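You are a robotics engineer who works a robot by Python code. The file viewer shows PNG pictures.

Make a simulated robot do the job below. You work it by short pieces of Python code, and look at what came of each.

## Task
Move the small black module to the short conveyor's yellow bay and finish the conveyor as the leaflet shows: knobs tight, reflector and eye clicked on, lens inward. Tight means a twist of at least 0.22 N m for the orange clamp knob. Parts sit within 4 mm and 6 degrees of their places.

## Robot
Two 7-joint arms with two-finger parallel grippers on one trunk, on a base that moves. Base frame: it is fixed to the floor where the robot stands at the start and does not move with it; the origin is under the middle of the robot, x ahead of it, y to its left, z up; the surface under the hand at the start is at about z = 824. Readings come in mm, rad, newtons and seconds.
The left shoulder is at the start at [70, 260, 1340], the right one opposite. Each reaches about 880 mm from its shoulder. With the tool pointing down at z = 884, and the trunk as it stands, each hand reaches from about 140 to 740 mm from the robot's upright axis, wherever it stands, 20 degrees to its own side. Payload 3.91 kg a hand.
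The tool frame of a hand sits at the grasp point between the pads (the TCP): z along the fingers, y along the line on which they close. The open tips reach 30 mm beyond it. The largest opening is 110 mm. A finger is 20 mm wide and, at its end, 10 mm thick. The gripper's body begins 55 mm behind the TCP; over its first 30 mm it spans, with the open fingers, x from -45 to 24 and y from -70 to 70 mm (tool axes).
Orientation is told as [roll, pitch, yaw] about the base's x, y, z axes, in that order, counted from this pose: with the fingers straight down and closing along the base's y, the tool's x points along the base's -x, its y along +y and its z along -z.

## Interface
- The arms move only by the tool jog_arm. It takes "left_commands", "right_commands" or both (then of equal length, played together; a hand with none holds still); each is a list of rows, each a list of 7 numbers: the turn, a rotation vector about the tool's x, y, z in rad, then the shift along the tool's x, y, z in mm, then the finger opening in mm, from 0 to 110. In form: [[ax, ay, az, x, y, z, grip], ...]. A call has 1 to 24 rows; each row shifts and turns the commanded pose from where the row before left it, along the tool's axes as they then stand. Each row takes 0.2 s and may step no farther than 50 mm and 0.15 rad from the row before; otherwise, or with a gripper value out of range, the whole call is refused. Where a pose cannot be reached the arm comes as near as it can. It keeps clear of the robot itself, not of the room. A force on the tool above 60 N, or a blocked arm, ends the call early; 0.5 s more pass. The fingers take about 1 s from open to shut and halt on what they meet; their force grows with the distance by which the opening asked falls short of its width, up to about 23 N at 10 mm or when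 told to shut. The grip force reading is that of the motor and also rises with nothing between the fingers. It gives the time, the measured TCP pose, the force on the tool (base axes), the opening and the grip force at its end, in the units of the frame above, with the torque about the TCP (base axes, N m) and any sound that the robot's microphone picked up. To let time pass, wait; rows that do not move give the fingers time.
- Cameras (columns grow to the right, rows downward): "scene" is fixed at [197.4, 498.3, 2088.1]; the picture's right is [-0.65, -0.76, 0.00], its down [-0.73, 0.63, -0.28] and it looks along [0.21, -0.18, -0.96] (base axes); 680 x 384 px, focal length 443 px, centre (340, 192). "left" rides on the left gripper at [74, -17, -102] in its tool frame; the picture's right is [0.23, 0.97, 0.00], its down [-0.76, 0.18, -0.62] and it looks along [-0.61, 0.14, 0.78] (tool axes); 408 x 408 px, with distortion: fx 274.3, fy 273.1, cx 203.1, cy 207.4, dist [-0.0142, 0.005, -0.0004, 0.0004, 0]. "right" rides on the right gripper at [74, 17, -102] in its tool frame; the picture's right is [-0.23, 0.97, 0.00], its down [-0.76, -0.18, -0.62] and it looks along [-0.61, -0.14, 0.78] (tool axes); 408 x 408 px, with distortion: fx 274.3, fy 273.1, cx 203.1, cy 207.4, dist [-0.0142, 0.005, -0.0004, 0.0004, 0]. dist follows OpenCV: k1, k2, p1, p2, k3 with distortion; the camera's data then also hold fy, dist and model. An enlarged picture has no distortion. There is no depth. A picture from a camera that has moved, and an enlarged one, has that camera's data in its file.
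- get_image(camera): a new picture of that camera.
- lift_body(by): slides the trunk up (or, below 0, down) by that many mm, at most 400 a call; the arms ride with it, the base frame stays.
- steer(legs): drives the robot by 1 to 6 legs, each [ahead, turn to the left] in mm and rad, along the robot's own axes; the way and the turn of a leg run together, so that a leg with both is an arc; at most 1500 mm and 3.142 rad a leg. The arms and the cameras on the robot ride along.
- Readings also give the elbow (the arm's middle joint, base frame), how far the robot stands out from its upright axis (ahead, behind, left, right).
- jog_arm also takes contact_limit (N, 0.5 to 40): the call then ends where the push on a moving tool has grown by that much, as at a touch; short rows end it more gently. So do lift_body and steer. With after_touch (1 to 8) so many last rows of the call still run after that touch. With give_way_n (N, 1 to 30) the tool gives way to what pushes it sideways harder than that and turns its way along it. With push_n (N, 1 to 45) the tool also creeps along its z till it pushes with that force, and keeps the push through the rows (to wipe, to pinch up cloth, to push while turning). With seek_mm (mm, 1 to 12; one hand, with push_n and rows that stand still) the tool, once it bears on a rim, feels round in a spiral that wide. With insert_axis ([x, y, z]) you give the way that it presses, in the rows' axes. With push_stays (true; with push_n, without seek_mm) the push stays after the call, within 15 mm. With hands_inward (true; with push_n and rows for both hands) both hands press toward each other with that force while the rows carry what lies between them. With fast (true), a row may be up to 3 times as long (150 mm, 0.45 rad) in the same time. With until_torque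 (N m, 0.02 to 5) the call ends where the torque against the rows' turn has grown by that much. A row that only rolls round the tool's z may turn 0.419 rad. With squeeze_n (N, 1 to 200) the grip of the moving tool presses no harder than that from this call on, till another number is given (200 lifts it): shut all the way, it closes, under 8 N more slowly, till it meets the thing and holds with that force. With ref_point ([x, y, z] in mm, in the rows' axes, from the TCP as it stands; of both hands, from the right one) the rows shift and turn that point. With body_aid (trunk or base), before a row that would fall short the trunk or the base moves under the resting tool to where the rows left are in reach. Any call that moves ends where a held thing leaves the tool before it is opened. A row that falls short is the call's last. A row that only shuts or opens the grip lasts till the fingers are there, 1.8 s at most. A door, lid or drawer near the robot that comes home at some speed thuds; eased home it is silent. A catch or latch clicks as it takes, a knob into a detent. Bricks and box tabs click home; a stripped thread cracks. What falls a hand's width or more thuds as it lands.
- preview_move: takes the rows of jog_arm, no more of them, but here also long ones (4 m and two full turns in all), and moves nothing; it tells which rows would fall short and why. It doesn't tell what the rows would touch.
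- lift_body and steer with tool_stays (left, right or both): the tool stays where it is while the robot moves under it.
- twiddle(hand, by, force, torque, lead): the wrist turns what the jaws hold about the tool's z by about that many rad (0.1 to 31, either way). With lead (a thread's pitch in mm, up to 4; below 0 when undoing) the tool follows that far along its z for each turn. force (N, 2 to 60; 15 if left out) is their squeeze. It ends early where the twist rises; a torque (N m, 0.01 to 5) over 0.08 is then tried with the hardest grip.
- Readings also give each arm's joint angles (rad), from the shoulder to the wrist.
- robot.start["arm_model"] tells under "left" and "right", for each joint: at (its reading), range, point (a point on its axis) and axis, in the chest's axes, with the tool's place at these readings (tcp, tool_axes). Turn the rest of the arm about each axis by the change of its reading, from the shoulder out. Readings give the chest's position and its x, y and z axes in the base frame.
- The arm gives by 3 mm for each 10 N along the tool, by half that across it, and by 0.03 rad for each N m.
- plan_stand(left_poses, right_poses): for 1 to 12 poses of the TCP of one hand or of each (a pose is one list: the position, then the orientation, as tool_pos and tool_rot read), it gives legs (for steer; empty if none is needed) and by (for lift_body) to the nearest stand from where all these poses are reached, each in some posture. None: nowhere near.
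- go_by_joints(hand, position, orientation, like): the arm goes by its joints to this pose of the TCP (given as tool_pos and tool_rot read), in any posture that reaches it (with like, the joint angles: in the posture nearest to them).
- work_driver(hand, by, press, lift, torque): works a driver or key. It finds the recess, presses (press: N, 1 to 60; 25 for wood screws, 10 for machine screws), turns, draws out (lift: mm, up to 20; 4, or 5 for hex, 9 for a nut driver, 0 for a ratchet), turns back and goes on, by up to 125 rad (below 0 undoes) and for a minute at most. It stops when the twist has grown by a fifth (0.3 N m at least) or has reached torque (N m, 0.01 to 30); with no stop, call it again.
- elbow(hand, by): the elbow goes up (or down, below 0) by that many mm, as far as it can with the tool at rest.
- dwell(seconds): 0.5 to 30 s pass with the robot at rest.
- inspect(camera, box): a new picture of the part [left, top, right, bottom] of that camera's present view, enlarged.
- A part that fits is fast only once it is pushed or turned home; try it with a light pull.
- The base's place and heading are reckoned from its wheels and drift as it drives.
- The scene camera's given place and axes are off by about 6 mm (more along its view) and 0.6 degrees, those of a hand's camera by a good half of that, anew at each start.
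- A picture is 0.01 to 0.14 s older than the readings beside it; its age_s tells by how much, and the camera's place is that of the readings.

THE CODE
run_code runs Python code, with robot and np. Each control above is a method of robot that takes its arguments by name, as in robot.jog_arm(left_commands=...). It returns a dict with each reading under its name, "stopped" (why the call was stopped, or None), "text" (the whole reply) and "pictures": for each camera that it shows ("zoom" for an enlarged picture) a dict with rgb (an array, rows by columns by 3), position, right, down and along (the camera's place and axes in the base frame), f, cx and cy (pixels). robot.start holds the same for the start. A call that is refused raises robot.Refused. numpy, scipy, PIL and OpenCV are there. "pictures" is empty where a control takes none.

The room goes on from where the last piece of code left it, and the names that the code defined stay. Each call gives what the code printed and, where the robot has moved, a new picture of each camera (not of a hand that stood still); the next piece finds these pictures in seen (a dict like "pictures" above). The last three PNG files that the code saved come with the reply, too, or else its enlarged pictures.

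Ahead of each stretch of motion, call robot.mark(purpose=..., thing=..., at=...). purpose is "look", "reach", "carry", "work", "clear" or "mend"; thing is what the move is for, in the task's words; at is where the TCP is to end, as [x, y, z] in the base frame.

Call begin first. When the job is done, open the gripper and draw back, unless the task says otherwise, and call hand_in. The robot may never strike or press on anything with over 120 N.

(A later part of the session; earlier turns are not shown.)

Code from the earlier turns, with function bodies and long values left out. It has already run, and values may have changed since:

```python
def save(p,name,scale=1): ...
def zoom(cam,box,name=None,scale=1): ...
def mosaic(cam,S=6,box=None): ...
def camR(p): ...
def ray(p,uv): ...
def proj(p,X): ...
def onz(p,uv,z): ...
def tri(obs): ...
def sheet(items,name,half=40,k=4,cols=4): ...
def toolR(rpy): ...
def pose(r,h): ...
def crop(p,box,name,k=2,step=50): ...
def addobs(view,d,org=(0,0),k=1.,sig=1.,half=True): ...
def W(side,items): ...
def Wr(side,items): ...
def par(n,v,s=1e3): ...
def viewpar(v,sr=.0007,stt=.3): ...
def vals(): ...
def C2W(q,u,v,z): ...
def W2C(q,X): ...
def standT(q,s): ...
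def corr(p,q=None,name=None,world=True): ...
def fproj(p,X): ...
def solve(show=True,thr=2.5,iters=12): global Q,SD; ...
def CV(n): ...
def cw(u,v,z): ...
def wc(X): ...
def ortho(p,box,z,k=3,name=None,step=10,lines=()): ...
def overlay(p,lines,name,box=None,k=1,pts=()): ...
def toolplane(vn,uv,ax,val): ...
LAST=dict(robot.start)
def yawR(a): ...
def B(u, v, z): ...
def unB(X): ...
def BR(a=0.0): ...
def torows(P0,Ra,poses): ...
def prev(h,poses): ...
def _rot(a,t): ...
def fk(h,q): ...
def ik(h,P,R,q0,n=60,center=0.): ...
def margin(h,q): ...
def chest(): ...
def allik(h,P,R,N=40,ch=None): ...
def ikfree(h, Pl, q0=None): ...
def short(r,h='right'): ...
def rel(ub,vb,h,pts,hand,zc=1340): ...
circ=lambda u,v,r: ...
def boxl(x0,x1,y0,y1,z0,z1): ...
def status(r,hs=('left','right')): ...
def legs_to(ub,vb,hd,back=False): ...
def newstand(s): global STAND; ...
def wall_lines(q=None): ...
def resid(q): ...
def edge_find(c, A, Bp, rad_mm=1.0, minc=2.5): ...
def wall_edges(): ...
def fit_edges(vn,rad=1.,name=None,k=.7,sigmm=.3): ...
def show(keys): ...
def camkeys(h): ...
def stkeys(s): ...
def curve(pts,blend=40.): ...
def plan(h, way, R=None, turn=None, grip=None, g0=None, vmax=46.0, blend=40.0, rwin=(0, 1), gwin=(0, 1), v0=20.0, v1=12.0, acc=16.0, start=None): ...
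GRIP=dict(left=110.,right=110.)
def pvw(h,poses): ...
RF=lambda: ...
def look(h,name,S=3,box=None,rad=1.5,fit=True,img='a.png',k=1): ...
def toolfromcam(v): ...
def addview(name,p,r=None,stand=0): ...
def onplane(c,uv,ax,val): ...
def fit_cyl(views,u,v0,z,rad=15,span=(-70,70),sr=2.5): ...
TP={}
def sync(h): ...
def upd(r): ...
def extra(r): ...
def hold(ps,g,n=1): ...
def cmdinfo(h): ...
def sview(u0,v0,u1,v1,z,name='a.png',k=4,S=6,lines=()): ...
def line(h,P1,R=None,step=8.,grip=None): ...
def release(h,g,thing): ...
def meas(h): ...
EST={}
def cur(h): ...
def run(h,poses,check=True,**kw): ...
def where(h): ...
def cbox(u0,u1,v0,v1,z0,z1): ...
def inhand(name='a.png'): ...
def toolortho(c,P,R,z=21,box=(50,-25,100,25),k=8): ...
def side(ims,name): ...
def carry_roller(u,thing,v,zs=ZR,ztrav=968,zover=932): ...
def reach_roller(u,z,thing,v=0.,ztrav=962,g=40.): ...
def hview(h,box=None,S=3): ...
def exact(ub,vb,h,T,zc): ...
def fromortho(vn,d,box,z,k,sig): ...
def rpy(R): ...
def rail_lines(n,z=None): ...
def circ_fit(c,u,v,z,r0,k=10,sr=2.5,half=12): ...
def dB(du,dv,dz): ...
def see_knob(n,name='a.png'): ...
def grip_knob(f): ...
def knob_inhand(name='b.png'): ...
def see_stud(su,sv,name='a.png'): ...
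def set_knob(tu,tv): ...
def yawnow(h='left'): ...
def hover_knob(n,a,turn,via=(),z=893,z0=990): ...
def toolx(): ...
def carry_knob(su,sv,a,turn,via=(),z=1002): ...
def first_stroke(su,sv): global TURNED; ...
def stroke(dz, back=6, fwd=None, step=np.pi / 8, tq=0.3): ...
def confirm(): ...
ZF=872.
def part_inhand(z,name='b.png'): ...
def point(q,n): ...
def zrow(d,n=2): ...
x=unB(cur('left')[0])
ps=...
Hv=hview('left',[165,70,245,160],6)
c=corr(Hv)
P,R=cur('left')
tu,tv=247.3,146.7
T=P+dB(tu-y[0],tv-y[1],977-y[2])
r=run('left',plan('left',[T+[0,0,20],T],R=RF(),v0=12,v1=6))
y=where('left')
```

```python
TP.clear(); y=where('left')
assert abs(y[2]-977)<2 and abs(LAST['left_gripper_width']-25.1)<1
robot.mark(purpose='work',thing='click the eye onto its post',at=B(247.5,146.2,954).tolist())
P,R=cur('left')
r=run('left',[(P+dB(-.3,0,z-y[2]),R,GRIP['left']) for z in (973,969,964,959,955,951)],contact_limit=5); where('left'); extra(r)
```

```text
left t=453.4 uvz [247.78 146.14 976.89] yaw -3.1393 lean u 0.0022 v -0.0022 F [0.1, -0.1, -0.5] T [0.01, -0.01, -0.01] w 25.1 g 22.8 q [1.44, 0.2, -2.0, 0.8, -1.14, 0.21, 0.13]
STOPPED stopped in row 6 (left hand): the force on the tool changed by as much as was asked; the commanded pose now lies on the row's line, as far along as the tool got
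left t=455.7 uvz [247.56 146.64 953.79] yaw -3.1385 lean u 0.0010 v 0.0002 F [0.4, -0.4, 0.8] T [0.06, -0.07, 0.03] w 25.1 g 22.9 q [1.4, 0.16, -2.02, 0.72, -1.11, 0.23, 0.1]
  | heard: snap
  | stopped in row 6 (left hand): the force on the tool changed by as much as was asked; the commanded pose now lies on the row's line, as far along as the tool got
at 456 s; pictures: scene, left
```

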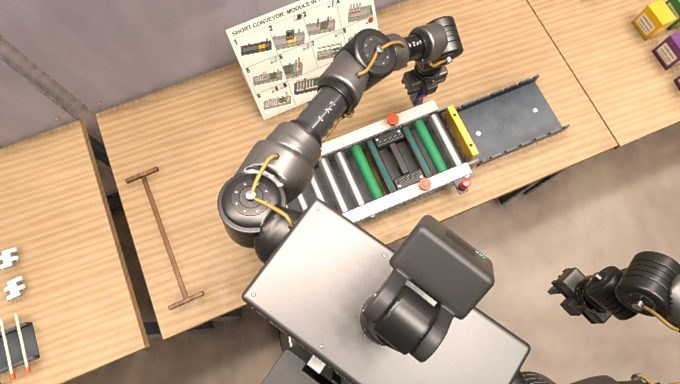

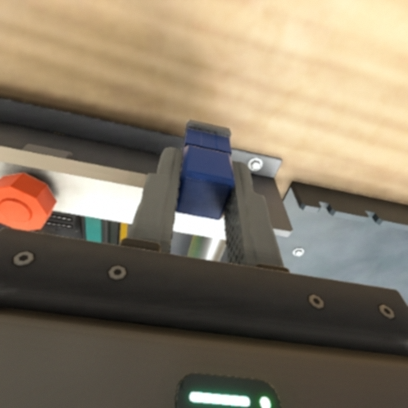

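```python
r,y=zrow(3.)
r,y=zrow(-4.8)
```

```text
left t=456.4 uvz [247.5  146.61 953.76] yaw -3.1374 lean u 0.0012 v 0.0006 F [1.9, -0.8, 6.7] T [0.12, -0.08, -0.01] w 25.1 g 23.4 q [1.4, 0.16, -2.02, 0.72, -1.11, 0.23, 0.1]
  | left_mean force: [2.21, -1.44, 6.89]
  | right_mean force: [0.1, 0.34, 0.22]
left t=457.1 uvz [247.5  146.59 953.77] yaw -3.1385 lean u 0.0012 v 0.0005 F [2.3, -1.7, -4.4] T [0.0, -0.04, 0.01] w 25.1 g 23.3 q [1.4, 0.17, -2.01, 0.74, -1.12, 0.22, 0.11]
  | left_mean force: [1.38, -1.15, -2.51]
  | right_mean force: [0.21, -0.31, 0.1]
at 457 s; pictures: scene
```

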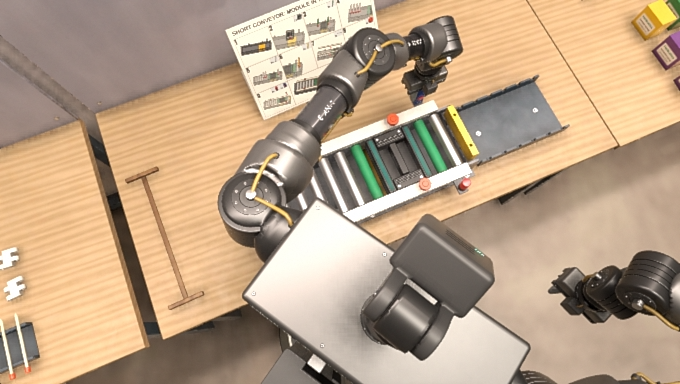

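```python
release('left',42,'eye')
EST.clear(); TP.clear(); x=unB(cur('left')[0])
robot.mark(purpose='clear',thing='eye',at=B(225,135,1100).tolist())
ps=plan('left',[B(x[0],x[1],1030),B(225,135,1100)],grip=80,blend=30,v0=12,v1=10,gwin=(.4,1))
r=run('left',ps); where('left'); extra(r)
M=sview(-345,-185,365,200,917,'a.png',k=2.1,S=4)
for n,(u,v) in dict(NL=(-150,-104),NR=(150,-104),FL=(-150,104),FR=(150,104)).items(): print(n,circ_fit(M,u,v,938,8.5,sr=1.5,half=20)[0])
print('reflector',circ_fit(M,250,-146,950,11.3,sr=1.5,half=20)[0])
M2=sview(200,100,340,200,930,'b.png',k=7,S=6)
Hv=hview('left',None,3); save(Hv,'c.png')
```

```text
| left_mean force: [0.83, -0.74, -0.6]
  | right_mean force: [-0.03, 0.16, 0.03]
left t=459.9 uvz [ 223.41  136.7  1100.62] yaw -3.1392 lean u -0.0000 v 0.0008 F [0.6, 0.1, 0.4] T [0.01, 0.04, 0.01] w 80.1 g 0.1 q [1.7, 0.34, -1.99, 1.24, -1.25, 0.24, 0.35]
NL [-149.98 -104.87    8.74    0.56]
NR [ 149.76 -103.75    8.86    0.09]
FL [-149.79  104.08    8.38    0.6 ]
FR [149.71 104.15   8.93   0.16]
reflector [ 250.37 -145.6    11.02    0.19]
at 460 s; pictures: scene, left, a.png, b.png, c.png
```

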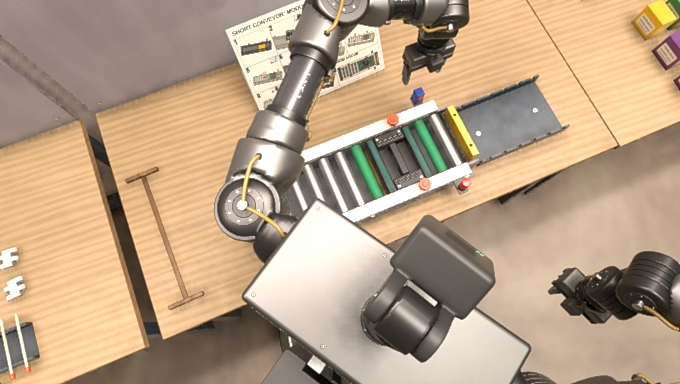

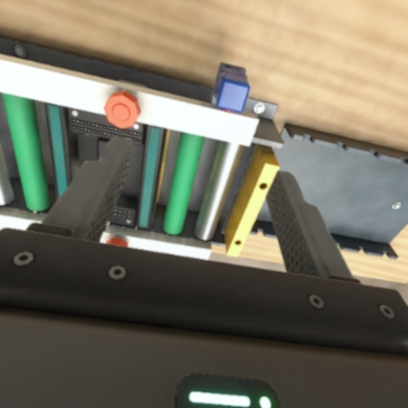

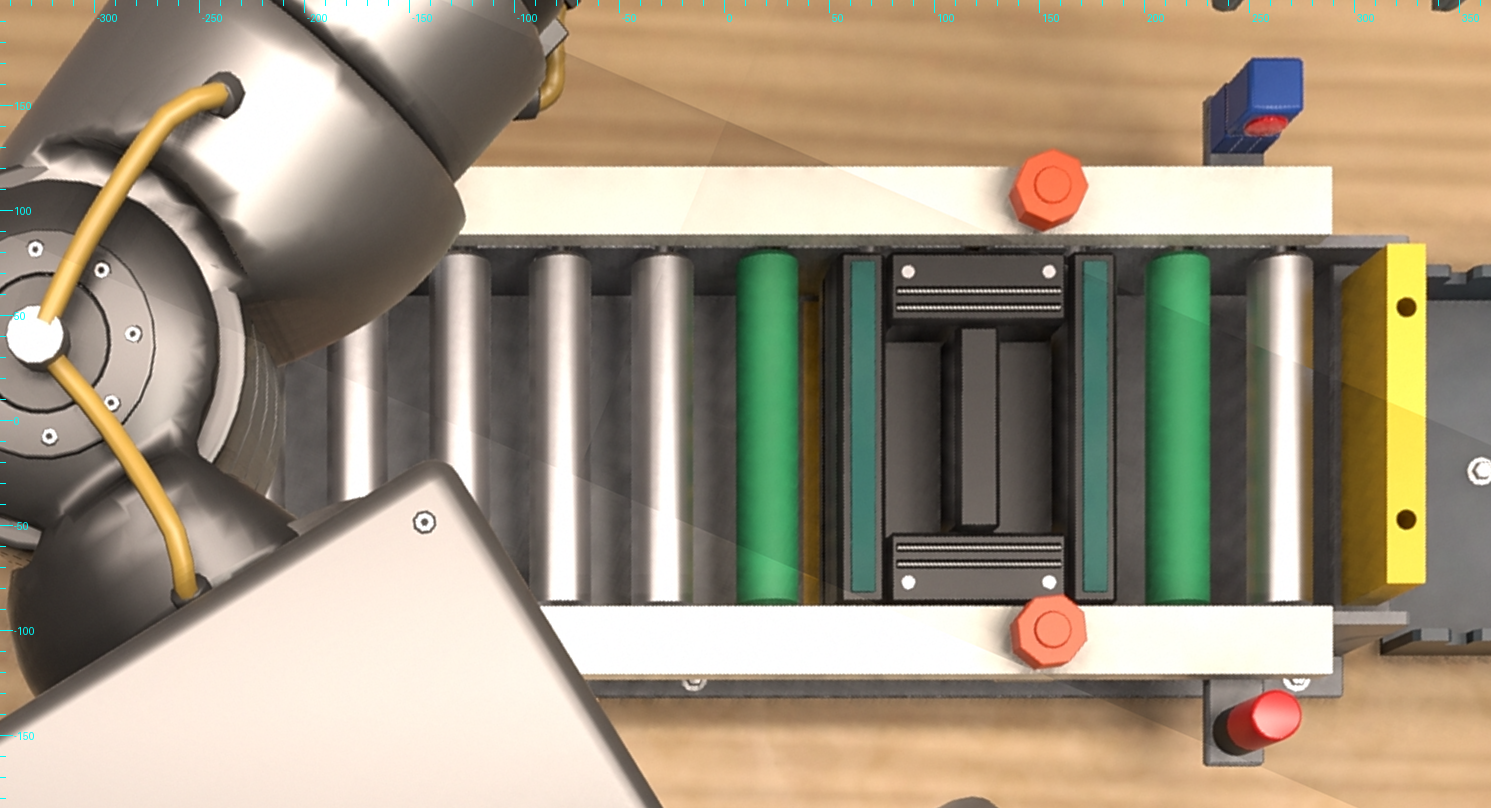

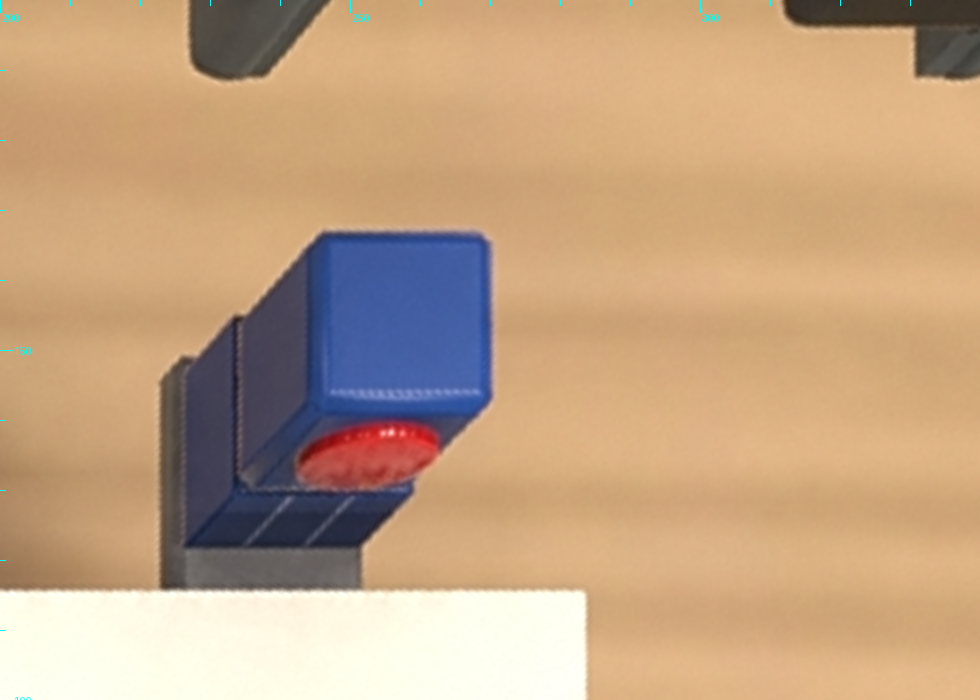

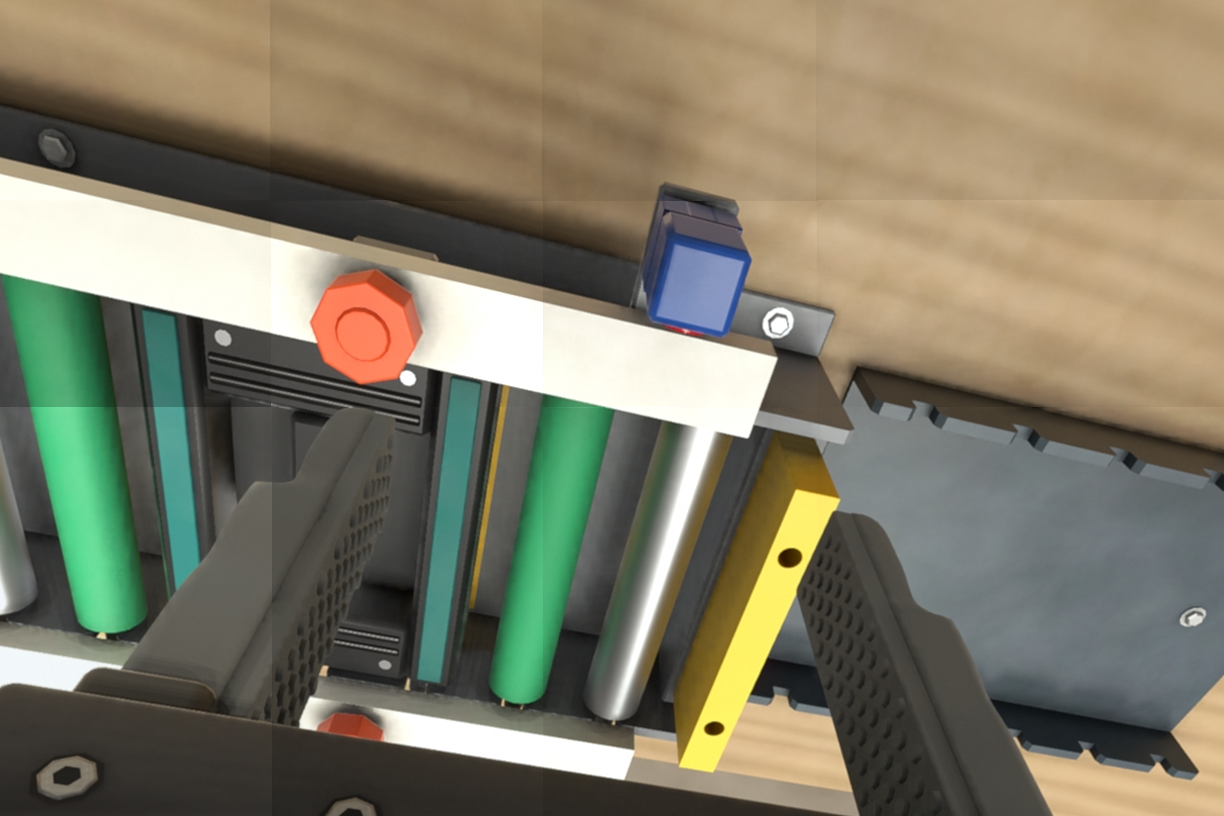

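Request:
hand_in()

```text
Handed in.
```

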